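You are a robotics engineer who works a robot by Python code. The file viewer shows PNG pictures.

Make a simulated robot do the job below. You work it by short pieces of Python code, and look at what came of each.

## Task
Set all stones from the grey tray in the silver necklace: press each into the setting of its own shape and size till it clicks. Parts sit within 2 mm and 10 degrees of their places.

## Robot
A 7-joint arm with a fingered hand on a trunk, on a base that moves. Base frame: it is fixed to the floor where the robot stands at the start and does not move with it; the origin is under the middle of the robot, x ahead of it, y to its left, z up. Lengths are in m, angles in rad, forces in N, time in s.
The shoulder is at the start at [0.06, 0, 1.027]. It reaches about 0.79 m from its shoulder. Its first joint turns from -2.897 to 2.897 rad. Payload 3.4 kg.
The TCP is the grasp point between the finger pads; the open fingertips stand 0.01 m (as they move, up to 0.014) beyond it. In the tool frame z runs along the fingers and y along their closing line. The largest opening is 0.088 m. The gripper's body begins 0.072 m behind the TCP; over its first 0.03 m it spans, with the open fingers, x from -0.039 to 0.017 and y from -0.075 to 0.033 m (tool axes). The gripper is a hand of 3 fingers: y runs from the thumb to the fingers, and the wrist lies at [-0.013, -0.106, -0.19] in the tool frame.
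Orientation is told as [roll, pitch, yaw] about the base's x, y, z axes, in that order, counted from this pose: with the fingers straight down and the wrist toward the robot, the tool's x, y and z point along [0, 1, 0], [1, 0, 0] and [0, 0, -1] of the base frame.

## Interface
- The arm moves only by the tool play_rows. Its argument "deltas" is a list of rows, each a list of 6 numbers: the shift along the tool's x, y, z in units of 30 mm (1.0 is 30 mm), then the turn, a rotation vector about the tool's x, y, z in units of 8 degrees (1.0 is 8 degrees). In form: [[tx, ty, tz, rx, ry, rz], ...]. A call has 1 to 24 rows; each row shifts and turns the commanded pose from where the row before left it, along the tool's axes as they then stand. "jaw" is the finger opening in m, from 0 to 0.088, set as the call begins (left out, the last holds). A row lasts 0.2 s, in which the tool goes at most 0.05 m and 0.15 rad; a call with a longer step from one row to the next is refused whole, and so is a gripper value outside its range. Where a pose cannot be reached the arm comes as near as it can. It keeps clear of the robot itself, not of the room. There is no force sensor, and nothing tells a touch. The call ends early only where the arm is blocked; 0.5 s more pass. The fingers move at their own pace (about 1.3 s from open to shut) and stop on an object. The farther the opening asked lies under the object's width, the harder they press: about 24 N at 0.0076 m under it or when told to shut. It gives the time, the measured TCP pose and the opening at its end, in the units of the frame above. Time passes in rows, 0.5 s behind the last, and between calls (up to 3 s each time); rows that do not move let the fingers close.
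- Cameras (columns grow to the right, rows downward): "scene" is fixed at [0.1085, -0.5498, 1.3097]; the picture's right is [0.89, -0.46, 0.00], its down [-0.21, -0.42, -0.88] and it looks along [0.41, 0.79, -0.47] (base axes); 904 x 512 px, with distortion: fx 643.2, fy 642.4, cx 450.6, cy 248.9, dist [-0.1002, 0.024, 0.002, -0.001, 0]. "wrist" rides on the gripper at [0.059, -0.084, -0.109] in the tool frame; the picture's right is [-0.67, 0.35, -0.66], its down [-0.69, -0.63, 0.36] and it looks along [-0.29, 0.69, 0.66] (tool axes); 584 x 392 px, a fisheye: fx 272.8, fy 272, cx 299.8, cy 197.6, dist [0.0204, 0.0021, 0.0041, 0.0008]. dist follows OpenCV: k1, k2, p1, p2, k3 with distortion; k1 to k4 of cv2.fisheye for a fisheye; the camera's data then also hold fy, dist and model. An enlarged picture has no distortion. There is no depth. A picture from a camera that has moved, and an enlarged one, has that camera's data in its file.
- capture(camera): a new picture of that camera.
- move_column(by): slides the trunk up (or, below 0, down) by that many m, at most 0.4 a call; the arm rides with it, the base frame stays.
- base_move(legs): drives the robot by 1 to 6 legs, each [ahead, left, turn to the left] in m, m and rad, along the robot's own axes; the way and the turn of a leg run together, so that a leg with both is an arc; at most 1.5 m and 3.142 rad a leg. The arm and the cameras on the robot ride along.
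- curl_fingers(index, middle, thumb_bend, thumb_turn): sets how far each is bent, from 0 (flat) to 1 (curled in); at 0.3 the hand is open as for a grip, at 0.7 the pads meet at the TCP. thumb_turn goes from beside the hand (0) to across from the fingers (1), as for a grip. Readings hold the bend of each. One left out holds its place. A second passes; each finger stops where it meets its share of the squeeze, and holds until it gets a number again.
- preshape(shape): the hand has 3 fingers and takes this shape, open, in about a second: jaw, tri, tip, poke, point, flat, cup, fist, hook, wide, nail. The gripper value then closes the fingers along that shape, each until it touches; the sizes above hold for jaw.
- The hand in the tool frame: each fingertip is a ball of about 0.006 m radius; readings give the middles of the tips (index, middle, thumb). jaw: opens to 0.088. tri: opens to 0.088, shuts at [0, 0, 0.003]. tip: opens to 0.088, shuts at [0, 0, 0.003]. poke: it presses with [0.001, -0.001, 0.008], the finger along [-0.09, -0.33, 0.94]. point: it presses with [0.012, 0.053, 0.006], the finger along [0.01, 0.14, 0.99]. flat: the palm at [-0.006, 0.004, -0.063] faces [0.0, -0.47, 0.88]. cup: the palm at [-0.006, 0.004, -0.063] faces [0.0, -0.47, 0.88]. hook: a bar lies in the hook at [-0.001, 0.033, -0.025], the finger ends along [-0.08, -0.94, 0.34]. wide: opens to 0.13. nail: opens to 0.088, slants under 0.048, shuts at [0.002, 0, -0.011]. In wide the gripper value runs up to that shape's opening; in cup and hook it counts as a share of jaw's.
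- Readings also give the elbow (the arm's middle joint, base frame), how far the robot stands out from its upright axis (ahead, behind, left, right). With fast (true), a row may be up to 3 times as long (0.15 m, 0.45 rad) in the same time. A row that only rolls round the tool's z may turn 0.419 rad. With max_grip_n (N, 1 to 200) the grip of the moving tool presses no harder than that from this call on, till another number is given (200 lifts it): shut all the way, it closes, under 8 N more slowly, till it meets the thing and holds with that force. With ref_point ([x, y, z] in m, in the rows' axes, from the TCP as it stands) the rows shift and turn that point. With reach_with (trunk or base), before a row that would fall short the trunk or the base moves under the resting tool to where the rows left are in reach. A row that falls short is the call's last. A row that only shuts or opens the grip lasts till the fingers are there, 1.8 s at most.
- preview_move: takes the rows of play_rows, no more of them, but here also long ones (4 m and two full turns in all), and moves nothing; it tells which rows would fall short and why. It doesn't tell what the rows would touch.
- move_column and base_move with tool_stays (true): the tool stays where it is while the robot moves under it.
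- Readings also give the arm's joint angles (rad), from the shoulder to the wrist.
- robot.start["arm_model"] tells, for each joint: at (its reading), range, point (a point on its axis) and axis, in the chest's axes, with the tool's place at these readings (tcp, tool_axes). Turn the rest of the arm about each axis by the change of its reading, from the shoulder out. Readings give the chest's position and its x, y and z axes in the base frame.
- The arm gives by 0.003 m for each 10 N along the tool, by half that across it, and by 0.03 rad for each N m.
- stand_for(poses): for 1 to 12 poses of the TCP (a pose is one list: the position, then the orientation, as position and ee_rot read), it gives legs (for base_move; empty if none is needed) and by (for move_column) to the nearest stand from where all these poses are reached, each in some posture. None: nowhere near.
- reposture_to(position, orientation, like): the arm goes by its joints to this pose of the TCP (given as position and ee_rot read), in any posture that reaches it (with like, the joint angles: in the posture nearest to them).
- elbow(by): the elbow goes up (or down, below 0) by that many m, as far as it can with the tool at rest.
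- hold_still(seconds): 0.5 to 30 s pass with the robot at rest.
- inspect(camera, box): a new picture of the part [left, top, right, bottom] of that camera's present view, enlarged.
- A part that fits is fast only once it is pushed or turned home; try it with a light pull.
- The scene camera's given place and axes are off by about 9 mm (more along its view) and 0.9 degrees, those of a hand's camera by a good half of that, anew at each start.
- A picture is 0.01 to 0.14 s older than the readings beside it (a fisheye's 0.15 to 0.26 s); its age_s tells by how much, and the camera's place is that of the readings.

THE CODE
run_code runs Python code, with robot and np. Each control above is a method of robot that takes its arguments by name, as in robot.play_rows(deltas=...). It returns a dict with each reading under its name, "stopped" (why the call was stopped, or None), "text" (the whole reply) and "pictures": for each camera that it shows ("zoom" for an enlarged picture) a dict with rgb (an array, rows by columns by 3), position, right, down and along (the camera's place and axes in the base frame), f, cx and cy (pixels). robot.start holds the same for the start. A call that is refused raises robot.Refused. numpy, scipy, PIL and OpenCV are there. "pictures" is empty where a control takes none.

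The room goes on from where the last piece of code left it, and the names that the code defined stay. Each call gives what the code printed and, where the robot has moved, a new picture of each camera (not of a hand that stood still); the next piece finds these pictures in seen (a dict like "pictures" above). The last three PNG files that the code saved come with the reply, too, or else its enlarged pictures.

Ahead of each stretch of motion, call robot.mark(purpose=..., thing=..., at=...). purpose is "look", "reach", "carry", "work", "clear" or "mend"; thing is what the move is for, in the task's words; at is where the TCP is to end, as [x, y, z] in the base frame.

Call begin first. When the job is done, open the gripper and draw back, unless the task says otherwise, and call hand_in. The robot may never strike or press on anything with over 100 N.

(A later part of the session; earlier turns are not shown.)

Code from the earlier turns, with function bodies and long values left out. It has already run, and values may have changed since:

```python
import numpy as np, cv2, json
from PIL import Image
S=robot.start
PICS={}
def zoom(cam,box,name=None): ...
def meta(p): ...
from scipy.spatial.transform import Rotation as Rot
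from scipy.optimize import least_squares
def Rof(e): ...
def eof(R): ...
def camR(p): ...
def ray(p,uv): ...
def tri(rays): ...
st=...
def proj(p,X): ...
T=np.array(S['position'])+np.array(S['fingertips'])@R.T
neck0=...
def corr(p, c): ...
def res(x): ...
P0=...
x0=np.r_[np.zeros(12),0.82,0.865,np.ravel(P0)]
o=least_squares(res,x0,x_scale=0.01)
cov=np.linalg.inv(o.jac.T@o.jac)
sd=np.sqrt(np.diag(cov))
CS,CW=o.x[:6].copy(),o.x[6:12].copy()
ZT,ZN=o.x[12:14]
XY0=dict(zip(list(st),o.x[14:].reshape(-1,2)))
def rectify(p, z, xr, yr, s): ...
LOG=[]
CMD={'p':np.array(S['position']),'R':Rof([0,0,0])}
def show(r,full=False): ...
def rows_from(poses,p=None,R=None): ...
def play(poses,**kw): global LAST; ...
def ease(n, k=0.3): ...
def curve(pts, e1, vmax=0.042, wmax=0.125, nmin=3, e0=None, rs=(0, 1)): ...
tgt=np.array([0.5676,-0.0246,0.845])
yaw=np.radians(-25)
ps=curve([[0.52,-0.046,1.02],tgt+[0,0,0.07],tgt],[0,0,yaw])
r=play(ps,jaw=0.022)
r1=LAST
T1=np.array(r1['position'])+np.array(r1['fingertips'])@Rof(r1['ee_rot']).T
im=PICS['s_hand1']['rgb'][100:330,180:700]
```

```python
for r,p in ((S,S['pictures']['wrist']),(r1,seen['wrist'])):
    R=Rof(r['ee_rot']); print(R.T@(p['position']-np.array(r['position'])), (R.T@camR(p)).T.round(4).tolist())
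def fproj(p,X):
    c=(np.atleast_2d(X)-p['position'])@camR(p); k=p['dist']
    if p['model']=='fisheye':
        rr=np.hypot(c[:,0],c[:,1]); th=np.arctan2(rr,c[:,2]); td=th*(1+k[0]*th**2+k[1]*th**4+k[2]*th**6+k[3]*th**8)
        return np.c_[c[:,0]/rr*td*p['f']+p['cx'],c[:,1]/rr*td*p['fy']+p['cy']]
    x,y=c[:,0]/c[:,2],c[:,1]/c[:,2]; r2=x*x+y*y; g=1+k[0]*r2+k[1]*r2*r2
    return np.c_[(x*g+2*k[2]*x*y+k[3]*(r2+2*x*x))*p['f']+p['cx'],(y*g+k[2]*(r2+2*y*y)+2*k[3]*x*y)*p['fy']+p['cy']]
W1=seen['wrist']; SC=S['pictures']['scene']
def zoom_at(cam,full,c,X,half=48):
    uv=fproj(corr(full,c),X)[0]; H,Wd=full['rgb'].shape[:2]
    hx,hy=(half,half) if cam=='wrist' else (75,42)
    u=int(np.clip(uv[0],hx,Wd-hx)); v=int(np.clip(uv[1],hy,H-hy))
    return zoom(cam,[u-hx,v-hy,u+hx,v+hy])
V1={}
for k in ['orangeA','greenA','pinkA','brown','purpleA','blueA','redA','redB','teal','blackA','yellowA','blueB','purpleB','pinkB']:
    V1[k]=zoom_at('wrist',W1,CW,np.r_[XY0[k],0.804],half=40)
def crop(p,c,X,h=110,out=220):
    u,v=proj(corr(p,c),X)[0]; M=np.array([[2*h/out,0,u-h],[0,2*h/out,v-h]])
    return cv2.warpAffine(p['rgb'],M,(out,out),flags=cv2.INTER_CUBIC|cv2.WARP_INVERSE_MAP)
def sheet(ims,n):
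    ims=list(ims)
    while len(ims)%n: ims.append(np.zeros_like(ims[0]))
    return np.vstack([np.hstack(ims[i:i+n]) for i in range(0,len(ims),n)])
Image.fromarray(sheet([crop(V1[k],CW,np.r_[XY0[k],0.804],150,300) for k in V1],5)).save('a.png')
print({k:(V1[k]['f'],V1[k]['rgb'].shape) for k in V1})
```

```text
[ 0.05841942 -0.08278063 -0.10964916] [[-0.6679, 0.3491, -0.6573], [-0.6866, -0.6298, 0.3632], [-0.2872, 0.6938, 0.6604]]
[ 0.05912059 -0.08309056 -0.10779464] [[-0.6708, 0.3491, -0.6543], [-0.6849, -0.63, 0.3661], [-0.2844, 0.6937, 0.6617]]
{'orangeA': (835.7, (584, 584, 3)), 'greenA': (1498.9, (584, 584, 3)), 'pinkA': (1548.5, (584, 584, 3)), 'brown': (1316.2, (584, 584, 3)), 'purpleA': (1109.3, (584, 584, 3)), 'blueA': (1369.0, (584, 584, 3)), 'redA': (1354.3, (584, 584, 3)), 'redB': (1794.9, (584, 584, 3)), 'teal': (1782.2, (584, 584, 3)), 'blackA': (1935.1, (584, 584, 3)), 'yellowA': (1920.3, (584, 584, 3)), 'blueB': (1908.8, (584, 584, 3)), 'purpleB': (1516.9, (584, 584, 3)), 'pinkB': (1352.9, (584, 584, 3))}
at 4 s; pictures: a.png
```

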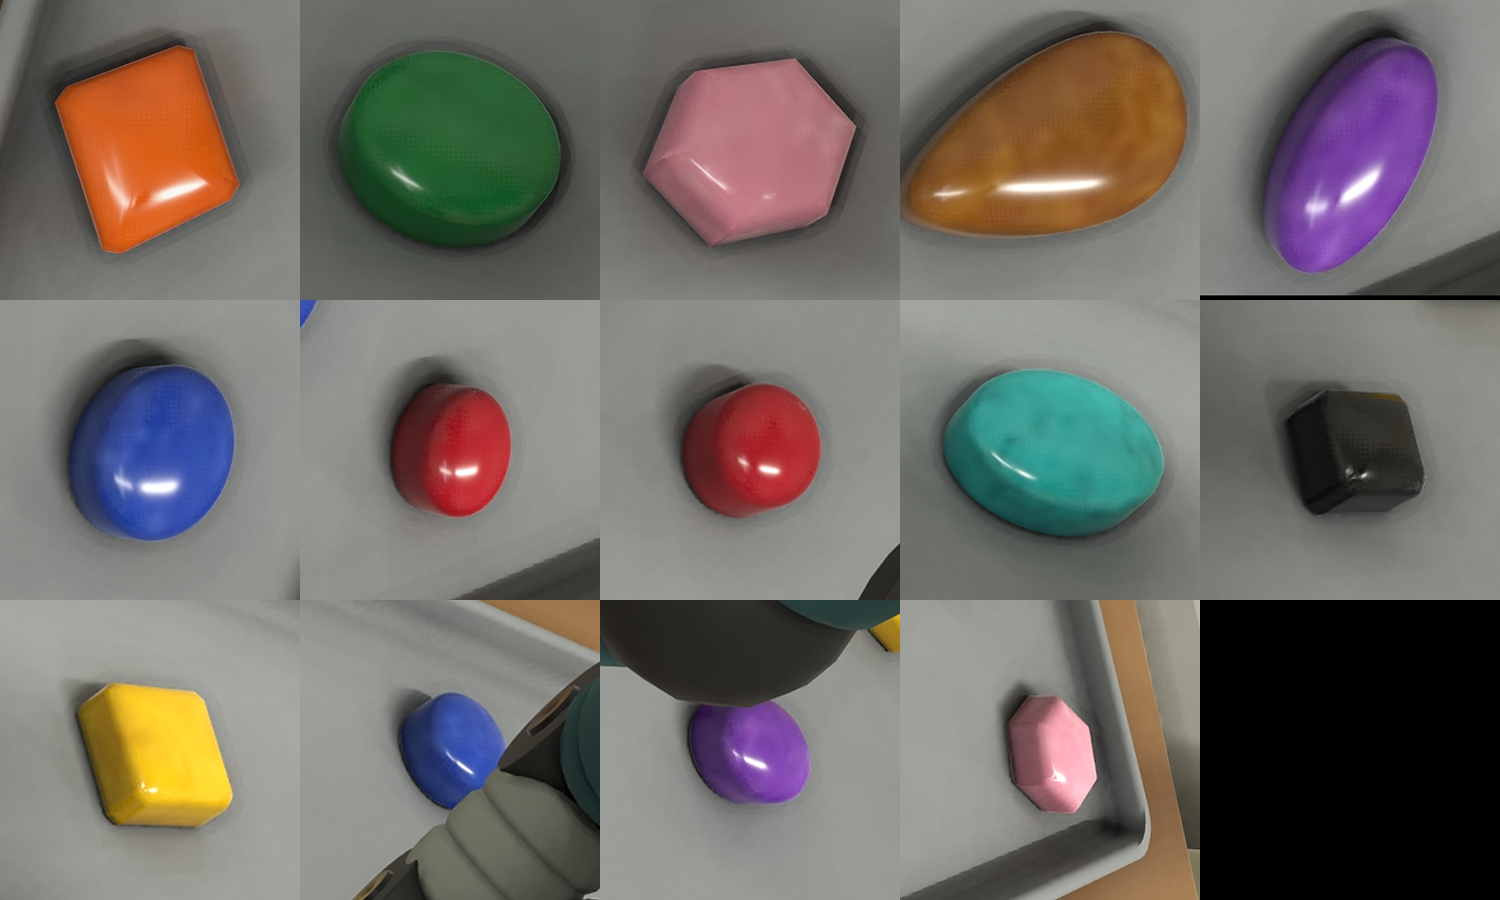

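```python
from scipy.spatial import ConvexHull
from scipy.ndimage import map_coordinates, gaussian_filter, gaussian_filter1d
mm=0.001
def typ(k): return k[:-1] if k[-1] in 'AB' else k
SH={'red':[6.],'blue':[8.],'green':[10.],'teal':[13.,8.5],'purple':[9.5,6.5],'orange':[9.5,6.,1.3],'yellow':[8.,1.3],'black':[6.,1.2],'pink':[9.],'white':[12.5,2.5],'brown':[13.,8.5,0.25,0.]}
def outline(t,s=None,n=48):
    s=SH[t] if s is None else s
    a=np.arange(n)*2*np.pi/n
    if t in('red','blue','green'): O=np.c_[np.cos(a),np.sin(a)]*s[0]
    elif t in('teal','purple'): O=np.c_[np.cos(a)*s[0],np.sin(a)*s[1]]
    elif t=='brown': O=np.c_[np.cos(a)*s[0],np.sin(a)*s[1]*(1-s[2]*np.cos(a)-s[3]*np.cos(a)**2)]
    elif t in('orange','yellow','black'):
        A,B,c=(s if t=='orange' else (s[0],s[0],s[1]))
        O=np.array([[A,B-c],[A-c,B],[-A+c,B],[-A,B-c],[-A,-B+c],[-A+c,-B],[A-c,-B],[A,-B+c]])
    elif t=='pink': a=np.arange(6)*np.pi/3; O=np.c_[np.cos(a),np.sin(a)]*s[0]
    elif t=='white':
        R_,c=s; b=np.array([[R_-c,-c*np.tan(np.pi/6)],[R_-c,c*np.tan(np.pi/6)]])
        O=np.vstack([b@rot2(k*2*np.pi/3).T for k in range(3)])
    return O*mm
def rot2(a): return np.array([[np.cos(a),-np.sin(a)],[np.sin(a),np.cos(a)]])
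PROF=[6.,8.,0.75]
def verts(t,pose,s=None,prof=None,Rm=None):
    h1,H,sc=PROF if prof is None else prof
    O=outline(t,s); n=len(O)
    V=np.vstack([np.c_[O,np.zeros(n)],np.c_[O,np.full(n,h1*mm)],np.c_[O*sc,np.full(n,H*mm)]])
    V[:,:2]=V[:,:2]@rot2(pose[3]).T
    if Rm is not None: V=V@Rm.T
    return V+pose[:3]
def stoneness(p,t):
    key='_m'+t
    if key not in p:
        im=p['rgb'].astype(float); L=im.mean(2); r,g,b=im[...,0],im[...,1],im[...,2]
        m={'red':r-g,'orange':r-b,'brown':r-b,'yellow':r-b,'green':g-r,'teal':g-r,'blue':b-r,'purple':b-g,'pink':r-g,'white':L,'black':-L}[t]
        p[key]=gaussian_filter(m,0.7).astype(np.float32)
    return p[key]
def hull_samples(uv,n=60):
    h=uv[ConvexHull(uv).vertices]; h=np.vstack([h,h[:1]]); d=np.diff(h,axis=0); l=np.linalg.norm(d,axis=1); L=np.r_[0,np.cumsum(l)]
    s=(np.arange(n)+0.5)/n*L[-1]; i=np.searchsorted(L,s)-1
    P=h[i]+d[i]*((s-L[i])/l[i])[:,None]; N=np.c_[d[i,1],-d[i,0]]/l[i][:,None]
    return P,N
def find_edges(m,P,N,w,thr):
    o=np.arange(-w,w+0.01,0.25); Q=P[:,None]+o[None,:,None]*N[:,None]
    v=map_coordinates(m,[Q[...,1],Q[...,0]],order=1,mode='nearest')
    g=-gaussian_filter1d(v,2,axis=1,order=1)*4
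    j=g[:,2:-2].argmax(1)+2; i=np.arange(len(P)); a,b,c=g[i,j-1],g[i,j],g[i,j+1]
    off=o[j]+0.25*np.clip(0.5*(a-c)/np.minimum(a-2*b+c,-1e-6),-1,1)
    E=P+off[:,None]*N
    ok=(b>thr)&(j>2)&(j<len(o)-3)&(E[:,0]>3)&(E[:,1]>3)&(E[:,0]<m.shape[1]-4)&(E[:,1]<m.shape[0]-4)
    return E,ok
def sil_edges(p,pc,t,V,wmm,n=60):
    uv=proj(pc,V); P,N=hull_samples(uv,n)
    d=(V.mean(0)-pc['position'])@np.array(pc['along']); s=p['f']/d*mm
    E,ok=find_edges(stoneness(p,t),P,N,max(2.5,wmm*s),{'pink':5,'black':5,'white':6}.get(t,6))
    return E[ok],s
def sil_res(pc,V,E):
    uv=proj(pc,V); h=uv[ConvexHull(uv).vertices]; d=np.roll(h,-1,0)-h; N=np.c_[d[:,1],-d[:,0]]; N/=np.linalg.norm(N,axis=1)[:,None]
    return (E@N.T-(h*N).sum(1)).max(1)
# scene zooms of all stones (taken at the start) + wrist views
def inside(p,c,X,m=45):
    u,v=proj(corr(p,c),X)[0]; return m<u<p['rgb'].shape[1]-m and m<v<p['rgb'].shape[0]-m
OBS=[]
for k in st:
    X=np.r_[XY0[k],0.804]
    for n in ('s_t1','s_t2','s_t3'):
        if inside(PICS[n],CS,X): OBS.append((k,'s',PICS[n])); break
    else: print('no scene',k)
    OBS.append((k,'w0',PICS['w_tray0']))
    if k in V1 and k not in('blueB','purpleB'): OBS.append((k,'w1',V1[k]))
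CAMC={'s':CS.copy(),'w0':CW.copy(),'w1':CW.copy()}
POSE={k:np.r_[XY0[k],0.8,0.] for k in st}
PER={'orange':np.pi,'teal':np.pi,'purple':np.pi,'yellow':np.pi/2,'black':np.pi/2,'pink':np.pi/3,'white':2*np.pi/3,'brown':2*np.pi}
# initial angles by search
for k in st:
    t=typ(k)
    if t not in PER: continue
    best=None
    for th in np.arange(0,PER[t],np.radians(8)):
        sc=0
        for kk,v,p in OBS:
            if kk!=k: continue
            pc=corr(p,CAMC[v]); V=verts(t,np.r_[POSE[k][:3],th]); E,s=sil_edges(p,pc,t,V,3.0,40)
            if len(E)<8: sc+=10; continue
            P=proj(pc,V); 
            f=lambda d: sil_res(pc,V,E-d)/s
            o=least_squares(f,[0,0],loss='soft_l1',f_scale=0.3,max_nfev=6); sc+=(o.cost+0.3*(40-len(E)))/40
        if best is None or sc<best[0]: best=(sc,th)
    POSE[k][3]=best[1]; print(k,round(np.degrees(best[1])),round(best[0],2))
```

```text
orangeA 32 0.14
pinkA 56 0.07
brown 120 0.28
purpleA 168 0.25
whiteA 56 0.34
teal 112 0.14
blackA 24 0.08
yellowA 24 0.15
whiteB 48 0.38
blackB 8 0.03
orangeB 24 0.17
purpleB 80 0.13
yellowB 64 0.07
pinkB 0 0.09
at 4 s; pictures: none, as the robot has not moved
```

```python
import time
from scipy.sparse import lil_matrix
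KS=list(st); TS=list(SH)
def pack():
    return np.r_[CAMC['s'],CW,DV['w0'],DV['w1'],ZF,PROF,np.concatenate([SH[t] for t in TS]),np.concatenate([POSE[k][[0,1,3]] for k in KS])]
DV={'w0':np.zeros(6),'w1':np.zeros(6)}; ZF=0.8
def unpack(x):
    d={'s':x[:6],'cw':x[6:12],'d0':x[12:18],'d1':x[18:24],'zf':x[24],'prof':x[25:28]}; i=28; d['sh']={}
    for t in TS: d['sh'][t]=x[i:i+len(SH[t])]; i+=len(SH[t])
    d['pose']={k:np.r_[x[i+3*j],x[i+3*j+1],x[24],x[i+3*j+2]] for j,k in enumerate(KS)}
    d['w0']=d['cw']+d['d0']; d['w1']=d['cw']+d['d1']
    return d
def res_all(x):
    d=unpack(x); r=[]
    Vs={k:verts(typ(k),d['pose'][k],d['sh'][typ(k)],d['prof']) for k in KS}
    for (k,v,p),(E,s) in zip(OBS,EDG):
        e=sil_res(corr(p,d[v]),Vs[k],E)/np.hypot(0.6,0.05*s)
        r.append(np.sign(e)*np.sqrt(np.log1p(e*e/2)*2)*0.4)
    cs=d['s']
    r.append(((proj(corr(PICS['s_hand0'],cs),T)-[[676,312],[735,349],[115,432]])/6).ravel())
    r.append(((proj(corr(PICS['s_hand1'],cs),T1)-[[180+815/2.5,100+338/2.5],[180+650/2.5,100+108/2.5],[180+420/2.5,100+338/2.5]])/5).ravel())
    r.append(((proj(corr(PICS['w_f0'],d['w0']),T[:2])-[[163,263],[254,365]])/12).ravel())
    r.append(((proj(corr(PICS['w_hand1'],d['w1']),T1[[0,2]])-np.array([[658,308],[500,680]])*0.584)/10).ravel())
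    r+= [cs[:3]/0.01,cs[3:]/0.006,d['cw'][:3]/0.006,d['cw'][3:]/0.003,d['d0'][:3]/0.002,d['d0'][3:]/0.0007,d['d1'][:3]/0.002,d['d1'][3:]/0.0007]
    r.append([ (x[27]-0.75)/0.2,(x[25]-6)/2]); r.append([d['pose'][k][3]*10 for k in KS if typ(k) not in PER])
    return np.concatenate(r)
x=pack(); t0=time.time()
for it,w in enumerate([2.0,1.0,0.6,0.5]):
    d=unpack(x)
    EDG=[sil_edges(p,corr(p,d[v]),typ(k),verts(typ(k),d['pose'][k],d['sh'][typ(k)],d['prof']),w) for k,v,p in OBS]
    xs=np.r_[np.full(25,0.001),1,1,.1,np.ones(len(x)-28-60),np.tile([0.001,0.001,0.1],20)]
    o=least_squares(res_all,x,x_scale=xs,max_nfev=8,diff_step=None); x=o.x
    print(it,round(o.cost,1),len(o.fun),round(time.time()-t0))
d=unpack(x); sd=np.sqrt(np.diag(np.linalg.pinv(o.jac.T@o.jac)))
np.set_printoptions(suppress=True,linewidth=160)
for k in('s','cw','d0','d1','zf','prof'): print(k,np.round(d[k],4))
print(sd[:28].round(4)); print({t:d['sh'][t].round(2).tolist() for t in TS})
for k in KS: print(k,d['pose'][k][:2].round(4),round(np.degrees(d['pose'][k][3]),1))
print(o.fun[-70:].round(1))
```

```text
0 106.1 3059 8
1 114.1 3139 15
2 113.1 3133 23
3 112.0 3131 30
s [-0.0093 -0.0117 -0.0092 -0.0006  0.0073  0.0047]
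cw [-0.0049 -0.0031 -0.0027  0.0004  0.0018 -0.0057]
d0 [-0.      0.0002  0.001  -0.0004 -0.     -0.0002]
d1 [-0.0005 -0.0005 -0.0013  0.0004  0.0001 -0.0001]
zf 0.8033
prof [5.6498 6.8587 0.8956]
[0.0007 0.0026 0.0016 0.0018 0.0006 0.0019 0.0025 0.0018 0.0024 0.0007 0.0008 0.0008 0.0015 0.0016 0.0015 0.0006 0.0006 0.0006 0.0015 0.0016 0.0014 0.0006
 0.0006 0.0006 0.0006 0.0723 0.1023 0.0131]
{'red': [5.94], 'blue': [7.93], 'green': [9.91], 'teal': [12.44, 8.96], 'purple': [8.92, 6.45], 'orange': [9.92, 5.93, 1.17], 'yellow': [7.88, 1.14], 'black': [5.92, 1.19], 'pink': [8.93], 'white': [11.37, 1.96], 'brown': [12.32, 8.43, 0.4, 0.06]}
orangeA [0.5177 0.0664] 35.4
greenA [0.6065 0.0468] 0.6
pinkA [0.5671 0.0274] 56.2
brown [0.533  0.0294] 123.7
purpleA [0.4862 0.0149] 160.6
blueA [ 0.5162 -0.0127] 0.9
redA [ 0.4998 -0.0415] -0.5
redB [ 0.5659 -0.0241] 0.7
whiteA [ 0.5337 -0.0516] 51.0
teal [0.6478 0.0039] 115.5
blackA [ 0.6202 -0.0341] 22.7
yellowA [ 0.6573 -0.0469] 24.5
whiteB [ 0.6221 -0.0771] 48.1
blueB [ 0.6795 -0.1018] 0.0
greenB [ 0.6219 -0.1143] -0.2
blackB [ 0.5693 -0.0848] 10.7
orangeB [ 0.5676 -0.1148] 25.4
purpleB [ 0.5339 -0.1133] 78.3
yellowB [ 0.5613 -0.1498] 61.0
pinkB [ 0.5249 -0.1718] 3.4
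[-0.4 -0.4 -0.4 -0.4 -0.4 -0.3 -0.1  0.1  0.3  0.2  0.3  0.4  0.5  0.5  0.5  0.5  0.5  0.4 -0.   1.5  0.3 -0.3 -0.4 -0.3  0.8 -0.9  0.4 -0.5 -0.9  0.1 -0.5
  0.4  0.4 -0.5  0.1 -0.6 -0.1  1.5 -0.9 -1.2 -0.9 -0.1  1.2  0.8 -0.8 -0.5 -0.5  0.1  0.6 -1.9 -0.   0.1  0.5 -0.5 -0.  -0.2 -0.3 -0.3 -0.7  0.6  0.2 -0.2
  0.7 -0.2  0.1  0.2 -0.1  0.1  0.  -0. ]
at 4 s; pictures: none, as the robot has not moved
```

```python
CS=d['s'].copy(); CW=d['cw'].copy(); ZF=d['zf']; PROF=list(d['prof']); SH={t:list(d['sh'][t]) for t in TS}; POSE={k:d['pose'][k].copy() for k in KS}
BA1=dict(OBS=OBS,EDG=EDG,x=x.copy())
tgt=np.r_[POSE['redB'][:2]-[0.001,-0.0005],0.826]
robot.mark(purpose='reach',thing='small round red stone',at=[*tgt[:2],0.812])
r=robot.preshape(shape='tip'); show(r)
ps=curve([tgt],[0,0,yaw],vmax=0.006)
r=play(ps,jaw=0.020)
```

```text
t 4.9 pos [0.5697, -0.0249, 0.8465] rot [-0.003, -0.005, -0.436] gap 0.0778 stopped None
   tips [[0.001, 0.0458, 0.0031], [-0.0083, -0.0025, -0.0395], [0.0011, -0.048, 0.002]] bend [0.32, 0.93, 0.37, 0.98]
t 6.7 pos [0.5681, -0.0234, 0.8278] rot [-0.003, -0.005, -0.436] gap 0.0176 stopped None
   tips [[-0.0001, 0.0151, 0.0047], [-0.0066, -0.0035, -0.0402], [-0.0003, -0.0172, 0.0029]] bend [0.6, 0.93, 0.61, 1.0]
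   meas-cmd mm [3.2 0.2 1.8] rot [-0.003  -0.005   0.0003]
at 7 s; pictures: scene, wrist
```

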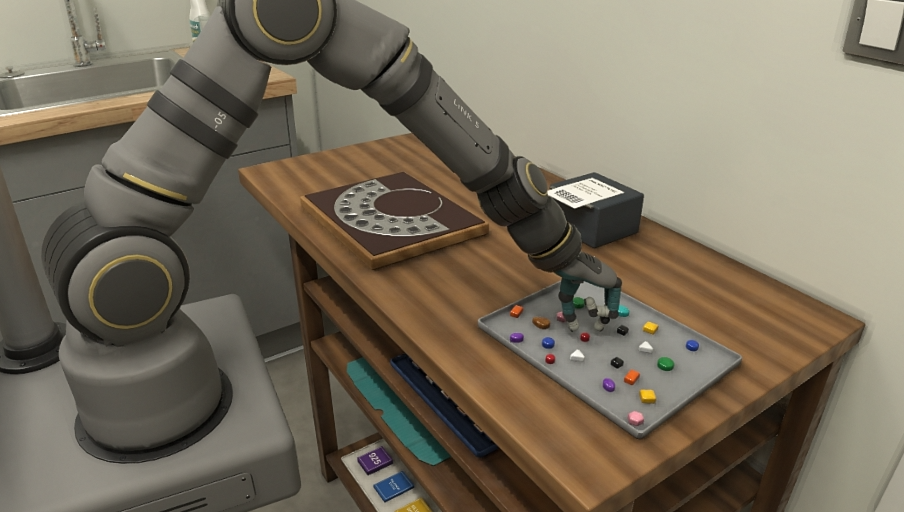

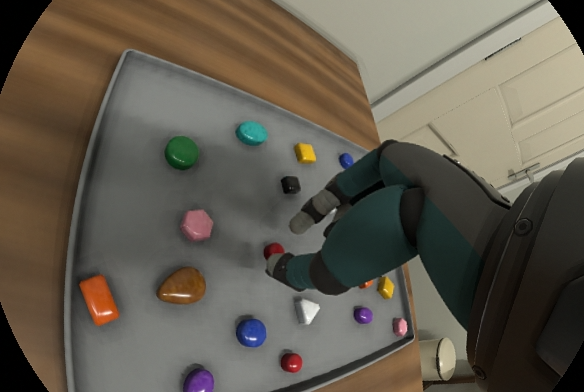

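```python
r2=LAST; W2=seen['wrist']; print(meta(W2))
p=zoom('scene',[510,275,660,360],'s_hand2')
p=zoom('wrist',[245,195,335,285],'w_hand2')
T2=np.array(r2['position'])+np.array(r2['fingertips'])@Rof(r2['ee_rot']).T
print(proj(corr(PICS['s_hand2'],CS),T2),proj(corr(PICS['w_hand2'],CW),T2))
V2={k:zoom_at('wrist',W2,CW,POSE[k][:3]+[0,0,0.003],half=40) for k in ['orangeA','greenA','pinkA','brown','blueA','redA','teal','blackA','yellowA','purpleB','pinkB','whiteA','yellowB','blueB']}
im=PICS['s_hand2']['rgb'][120:420,260:700]
Image.fromarray(im).resize((1320,900),Image.LANCZOS).save('a.png')
Image.fromarray(PICS['w_hand2']['rgb']).resize((1168,1168),Image.LANCZOS).save('b.png')
```

```text
{'position': [0.5147, 0.0642, 0.9365], 'right': [0.029, -0.752, 0.6585], 'down': [-0.8603, -0.3542, -0.3666], 'along': [0.5089, -0.5559, -0.6572], 'f': 272.8, 'cx': 299.8, 'cy': 197.6, 'fy': 272.0, 'dist': [0.0204, 0.0021, 0.0041, 0.0008], 'model': 'fisheye', 'age_s': 0.236}
[[531.69511762 303.29230345]
 [473.46644299 145.8801453 ]
 [383.89913958 299.55909251]] [[336.9998169  164.0123288 ]
 [695.11668518 212.75544117]
 [215.83009442 423.38278468]]
at 7 s; pictures: a.png, b.png
```

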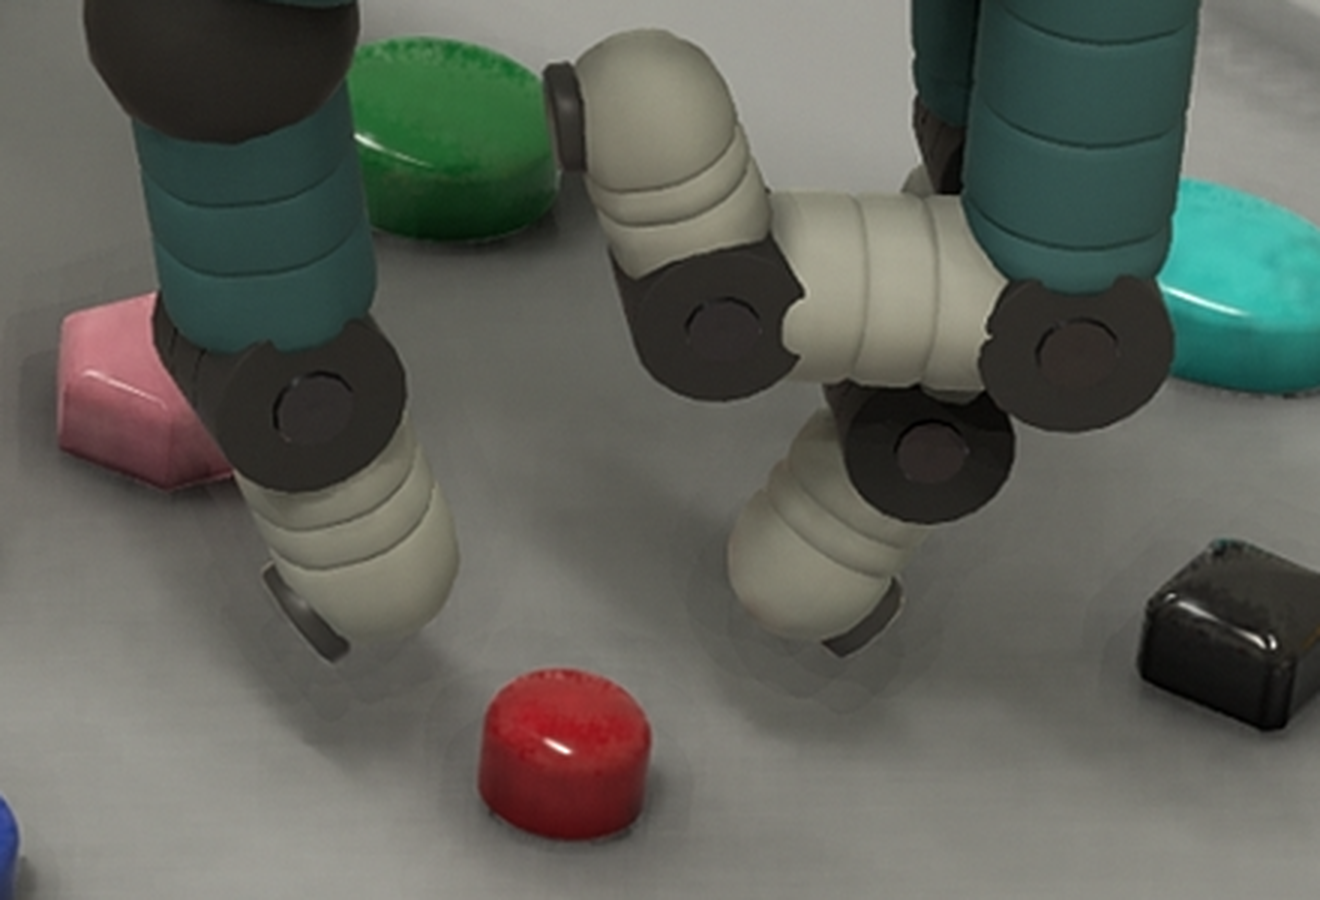

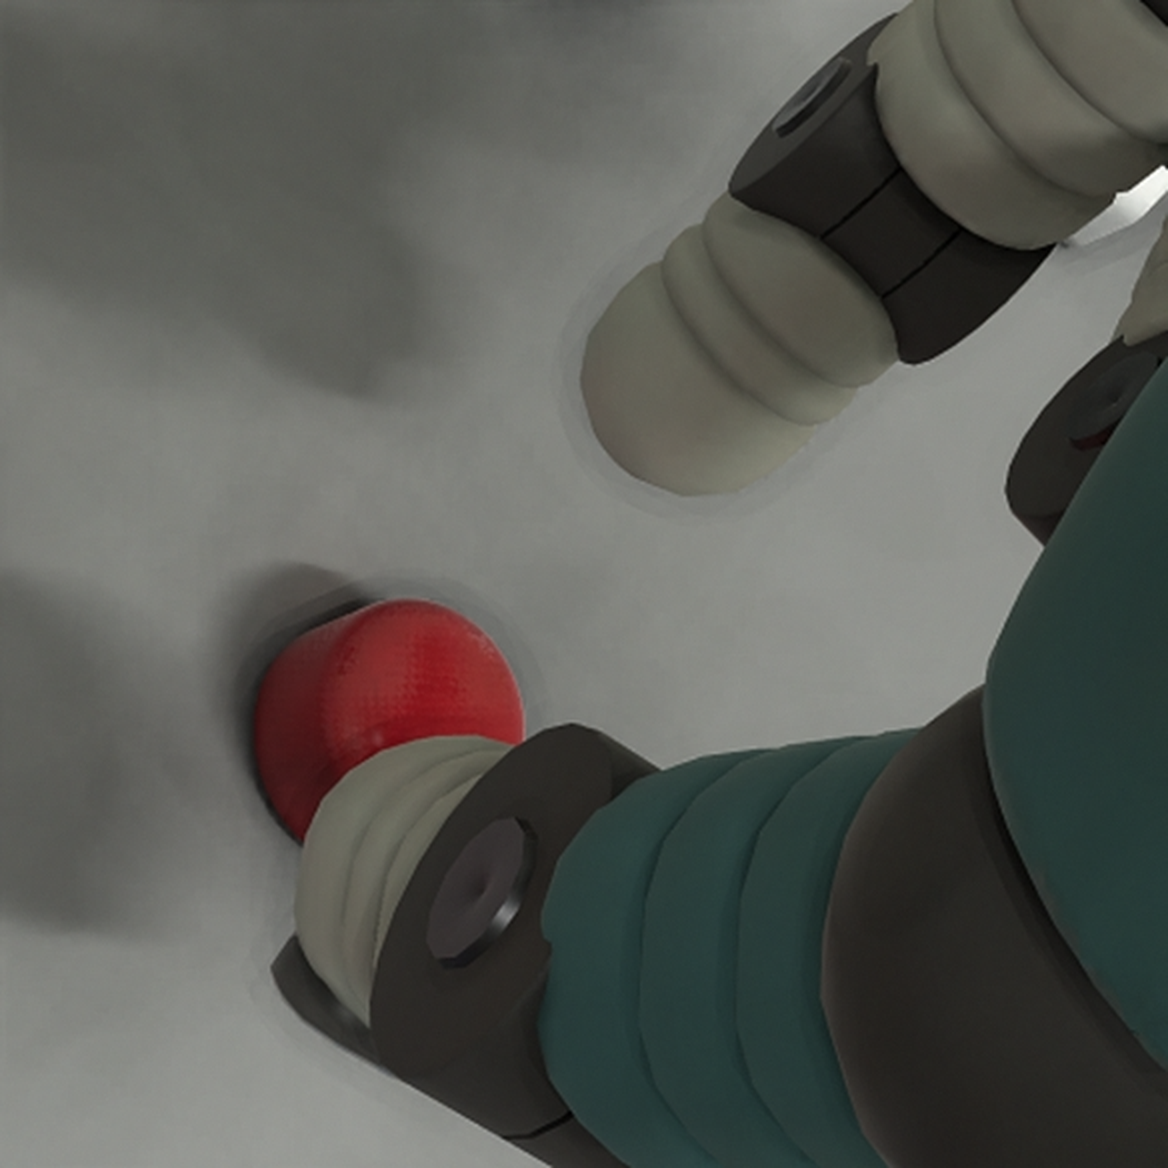

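```python
def fingerness(p):
    if '_f' not in p:
        im=p['rgb'].astype(float); p['_f']=gaussian_filter(im[...,1]-im[...,2],1.0)
    return p['_f']
def fit_circle(p,c,r,a0,a1,w=6,m=None):
    m=fingerness(p) if m is None else m
    a=np.radians(np.linspace(a0,a1,40)); N=np.c_[np.cos(a),np.sin(a)]; c=np.array(c,float)
    for it in range(3):
        E,ok=find_edges(m,c+r*N,N,w,0.4); E=E[ok]
        o=least_squares(lambda x:np.linalg.norm(E-x[:2],axis=1)-x[2],[*c,r],loss='soft_l1',f_scale=0.5); c,r=o.x[:2],o.x[2]; w=max(3,w*0.6)
    return c,r,E
ims=[]; BALL={}
for nm,key,c,r_,a0,a1 in [('si','s_hand2',(260+810/3,120+558/3),27,80,200),('st','s_hand2',(260+372/3,120+552/3),29,-20,110),('wi','w_hand2',(352,187),60,60,230),('wt','w_hand2',(222,445),72,150,230)]:
    c,r_,E=fit_circle(PICS[key],c,r_,a0,a1); print(nm,c.round(1),round(r_,1),len(E)); BALL[nm]=(PICS[key],E)
    im=cv2.resize(PICS[key]['rgb'],None,fx=4,fy=4,interpolation=cv2.INTER_CUBIC)
    for e in E: cv2.circle(im,tuple(int(v*4+1.5) for v in e),2,(255,0,0),-1)
    h=int(r_*4*1.6); u,v=(c*4).astype(int); ims.append(cv2.resize(im[v-h:v+h,u-h:u+h],(400,400)))
Image.fromarray(sheet(ims,4)).save('a.png')
def cam_from_stones(V,c0,prior=True,its=(1.5,0.7,0.5)):
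    c=c0.copy()
    for w in its:
        Vs={k:verts(typ(k),POSE[k]) for k in V}
        ED={k:sil_edges(V[k],corr(V[k],c),typ(k),Vs[k],w) for k in V}
        def f(c):
            r=[]
            for k in V:
                E,s=ED[k]
                if len(E)<6: continue
                e=sil_res(corr(V[k],c),Vs[k],E)/np.hypot(0.6,0.05*s); r.append(np.sign(e)*np.sqrt(np.log1p(e*e/2)*2)*0.4)
            return np.concatenate(r+[(c-c0)[:3]/0.004,(c-c0)[3:]/0.002])
        o=least_squares(f,c,x_scale=0.001); c=o.x
    return c,o
c2,o=cam_from_stones(V2,CW); print((c2-CW).round(4),o.cost,len(o.fun),np.sqrt(np.diag(np.linalg.inv(o.jac.T@o.jac))).round(5))
def sphere_res(pc,X,r,E):
    D=np.c_[(E[:,0]-pc['cx'])/pc['f'],(E[:,1]-pc['cy'])/pc['f'],np.ones(len(E))]@camR(pc).T; D/=np.linalg.norm(D,axis=1)[:,None]
    return np.linalg.norm(np.cross(X-pc['position'],D),axis=1)-r
BW={}
for nm,X0 in (('i',T2[0]),('t',T2[2])):
    f=lambda x: np.r_[sphere_res(corr(PICS['s_hand2'],CS),x[:3],x[3],BALL['s'+nm][1]),sphere_res(corr(PICS['w_hand2'],c2),x[:3],x[3],BALL['w'+nm][1])]*1000
    o=least_squares(f,np.r_[X0,0.006],loss='soft_l1',f_scale=0.1,x_scale=0.001); print(nm,o.x.round(4),X0.round(4),o.fun.std()); BW[nm]=o.x
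print(POSE['redB'])
for W,c,r in ((S['pictures']['wrist'],d['w0'],S),(W1,d['w1'],r1),(W2,c2,r2)):
    q=corr(W,c); q0=corr(W,CW); print(q['position'].round(4),q0['position'].round(4),r['position'])
```

```text
si [530.1 305.2] 27.7 40
st [383.2 304.7] 29.2 40
wi [349.1 188.8] 58.5 40
wt [231.7 447.3] 84.8 40
[ 0.0008  0.0023 -0.0006 -0.0025 -0.0017  0.0013] 41.273174315953234 792 [0.00028 0.0003  0.0002  0.00006 0.00006 0.00003]
i [ 0.5815 -0.0296  0.8222  0.0057] [ 0.5818 -0.0299  0.8232] 0.09172287257878581
t [ 0.553  -0.0157  0.8228  0.0061] [ 0.5524 -0.0164  0.8248] 0.10296906797602966
[ 0.56590512 -0.0240822   0.80326983  0.01198374]
[ 0.2993 -0.0467  1.2091] [ 0.2995 -0.047   1.2092] [0.3874, -0.1053, 1.0962]
[0.5144 0.0655 0.9572] [0.5146 0.0658 0.9569] [0.5697, -0.0256, 0.8463]
[0.5124 0.0682 0.938 ] [0.5103 0.0664 0.9399] [0.5681, -0.0234, 0.8278]
at 7 s; pictures: a.png
```

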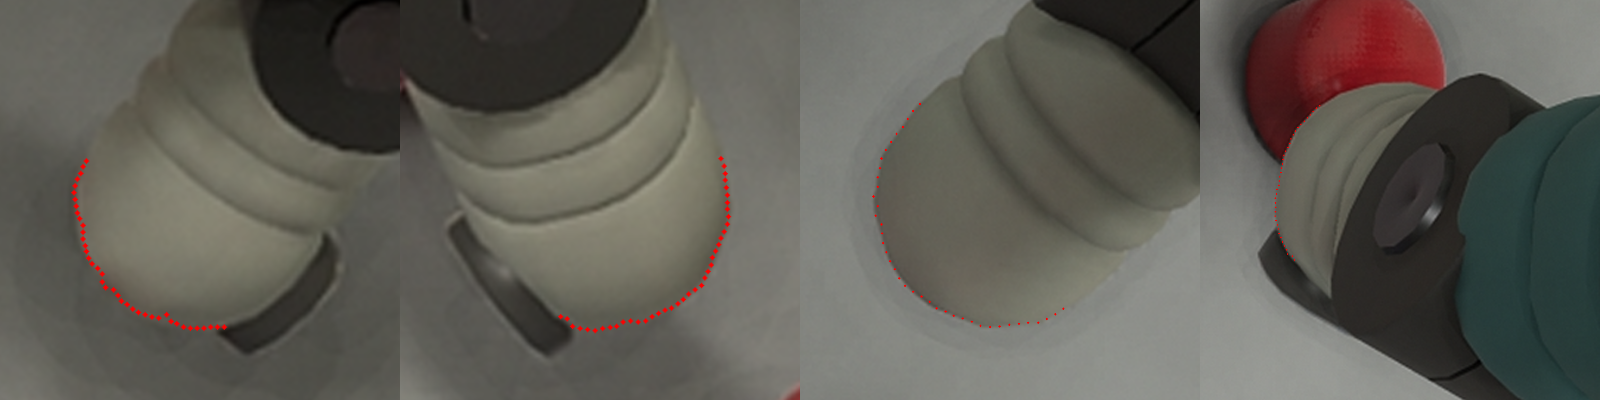

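```python
mid=(BW['i'][:3]+BW['t'][:3])/2
dl=np.r_[POSE['redB'][:2]-mid[:2],-0.0126]
p0=CMD['p'].copy()
ps=curve([p0+dl*[1,1,0.4],p0+dl],[0,0,yaw],vmax=0.006)
r=play(ps)
r=play([(CMD['p'],CMD['R'])],jaw=0.0,max_grip_n=5)
r3=r; W3=r['pictures']['wrist']
p=zoom('scene',[510,275,660,360],'s_hand3')
p=zoom('wrist',[245,195,335,285],'w_hand3')
im=PICS['s_hand3']['rgb'][230:440,320:600]
Image.fromarray(im).resize((1120,840),Image.LANCZOS).save('a.png')
Image.fromarray(PICS['w_hand3']['rgb']).resize((876,876),Image.LANCZOS).save('b.png')
```

```text
t 7.9 pos [0.5654, -0.0238, 0.8143] rot [-0.003, -0.007, -0.436] gap 0.0175 stopped None
   tips [[-0.0001, 0.0151, 0.0047], [-0.0066, -0.0035, -0.0402], [0.0002, -0.0153, 0.0026]] bend [0.6, 0.93, 0.61, 1.0]
   meas-cmd mm [1.9 1.2 0.9] rot [-0.003  -0.007   0.0003]
t 9.1 pos [0.565, -0.0236, 0.8143] rot [-0.003, -0.005, -0.436] gap 0.0051 stopped None
   tips [[0.0009, 0.0069, 0.0043], [-0.0066, -0.0032, -0.0439], [-0.0005, -0.0109, 0.0023]] bend [0.67, 0.96, 0.66, 1.0]
   meas-cmd mm [1.5 1.4 0.9] rot [-0.003  -0.005   0.0003]
Traceback (most recent call last):
  File "code15", line 8, in <module>
    r3=r; W3=r['pictures']['wrist']
             ~~~~~~~~~~~~~^^^^^^^^^
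KeyError: 'wrist'
at 9 s; pictures: scene, wrist
```

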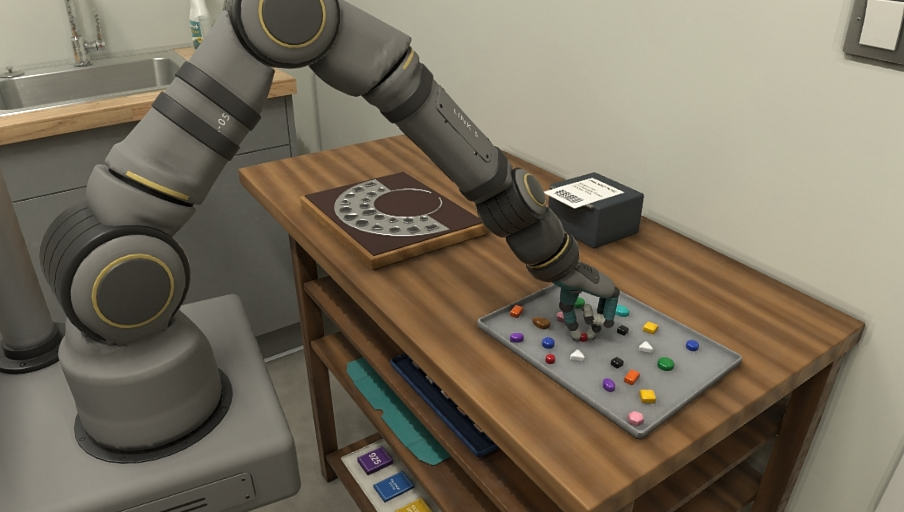

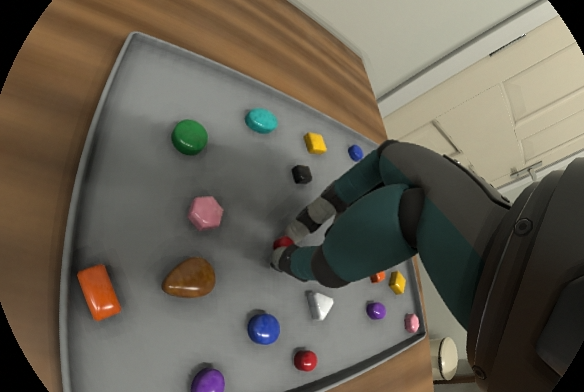

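```python
r3=LAST; W3=seen['wrist']
p=zoom('scene',[510,275,660,360],'s_hand3')
p=zoom('wrist',[245,195,335,285],'w_hand3')
im=PICS['s_hand3']['rgb'][230:440,320:600]
Image.fromarray(im).resize((1120,840),Image.LANCZOS).save('a.png')
Image.fromarray(PICS['w_hand3']['rgb']).resize((876,876),Image.LANCZOS).save('b.png')
r=robot.capture(camera='wrist'); print(r.keys(), r['text'])
```

```text
dict_keys(['stopped', 'text', 'taken', 'pictures']) taken
at 9 s; pictures: a.png, b.png
```

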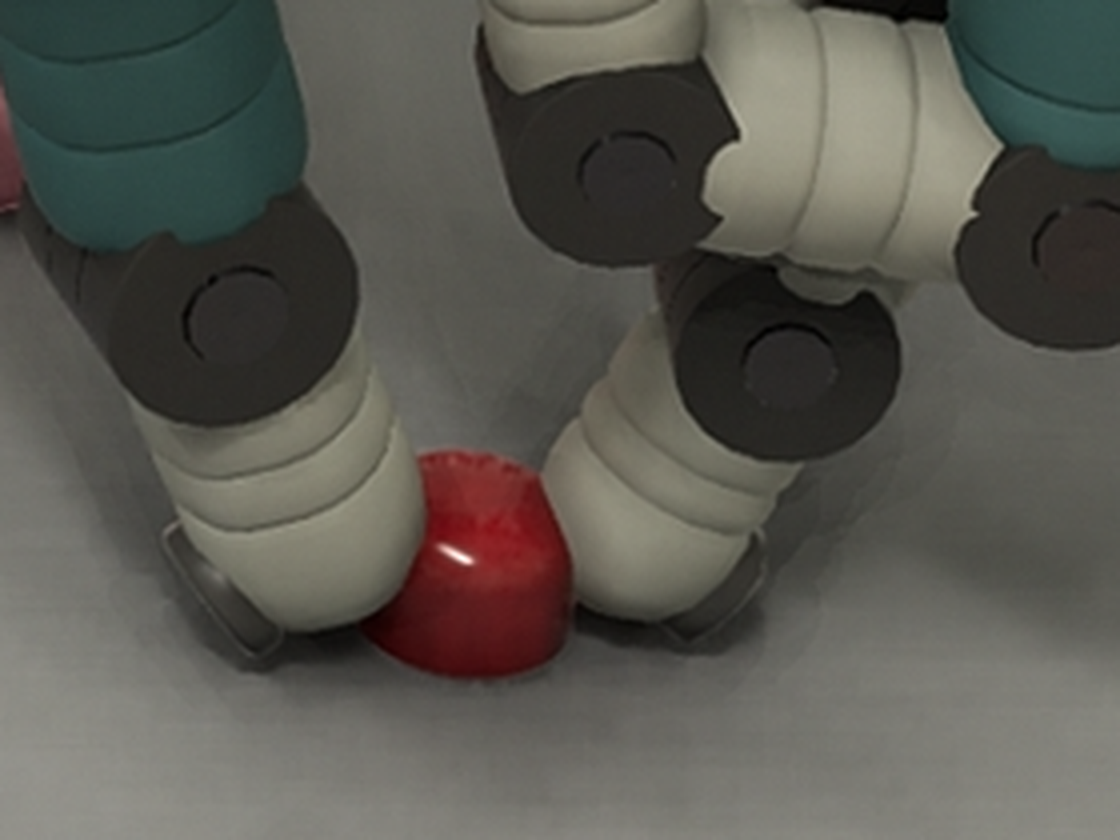

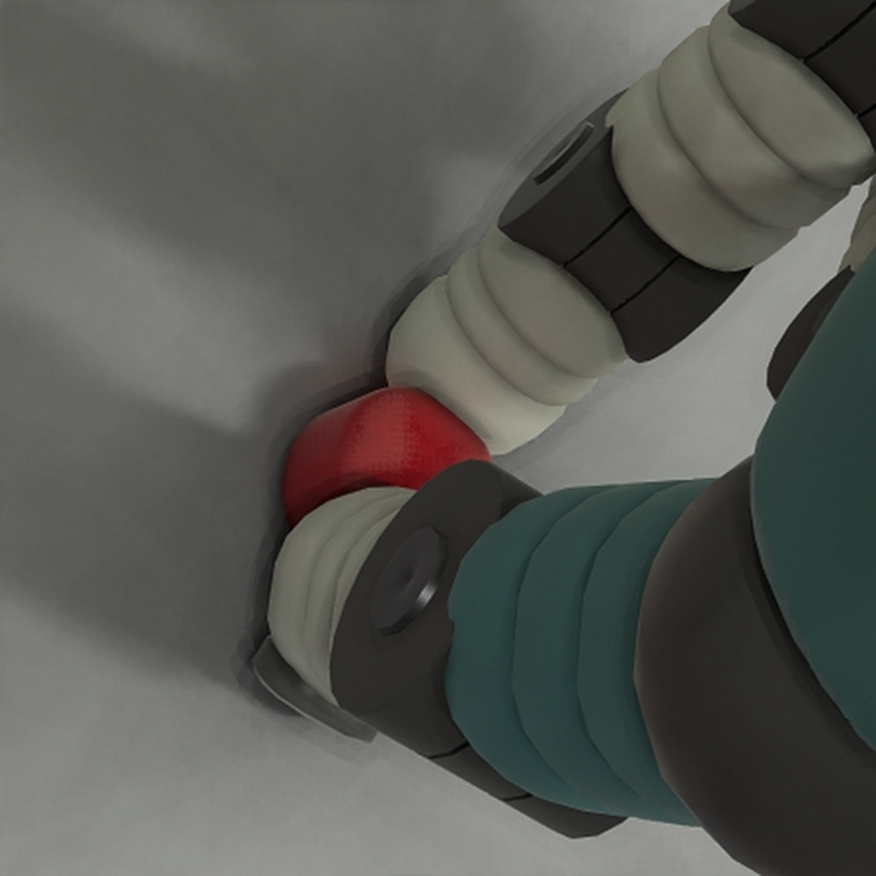

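```python
robot.mark(purpose='carry',thing='small round red stone',at=[0.511,0.352,0.838])
p0=CMD['p'].copy()
r=play(curve([p0+[0,0,0.02]],[0,0,yaw],vmax=0.008))
r4=r; W4=robot.capture(camera='wrist')['pictures']['wrist']
p=zoom('scene',[510,275,660,360],'s_hand4')
p=zoom('wrist',[245,195,335,285],'w_hand4')
im=PICS['s_hand4']['rgb'][160:370,320:600]
Image.fromarray(im).resize((1120,840),Image.LANCZOS).save('a.png')
Image.fromarray(PICS['w_hand4']['rgb']).resize((876,876),Image.LANCZOS).save('b.png')
```

```text
t 10.6 pos [0.5645, -0.025, 0.8354] rot [-0.003, -0.005, -0.436] gap 0.0001 stopped None
   tips [[0.0024, 0.0035, 0.0042], [-0.0065, -0.0041, -0.0402], [-0.0001, -0.0062, 0.0019]] bend [0.69, 0.93, 0.7, 1.0]
   meas-cmd mm [1. 0. 2.] rot [-0.003  -0.005   0.0003]
at 11 s; pictures: scene, wrist, a.png, b.png
```

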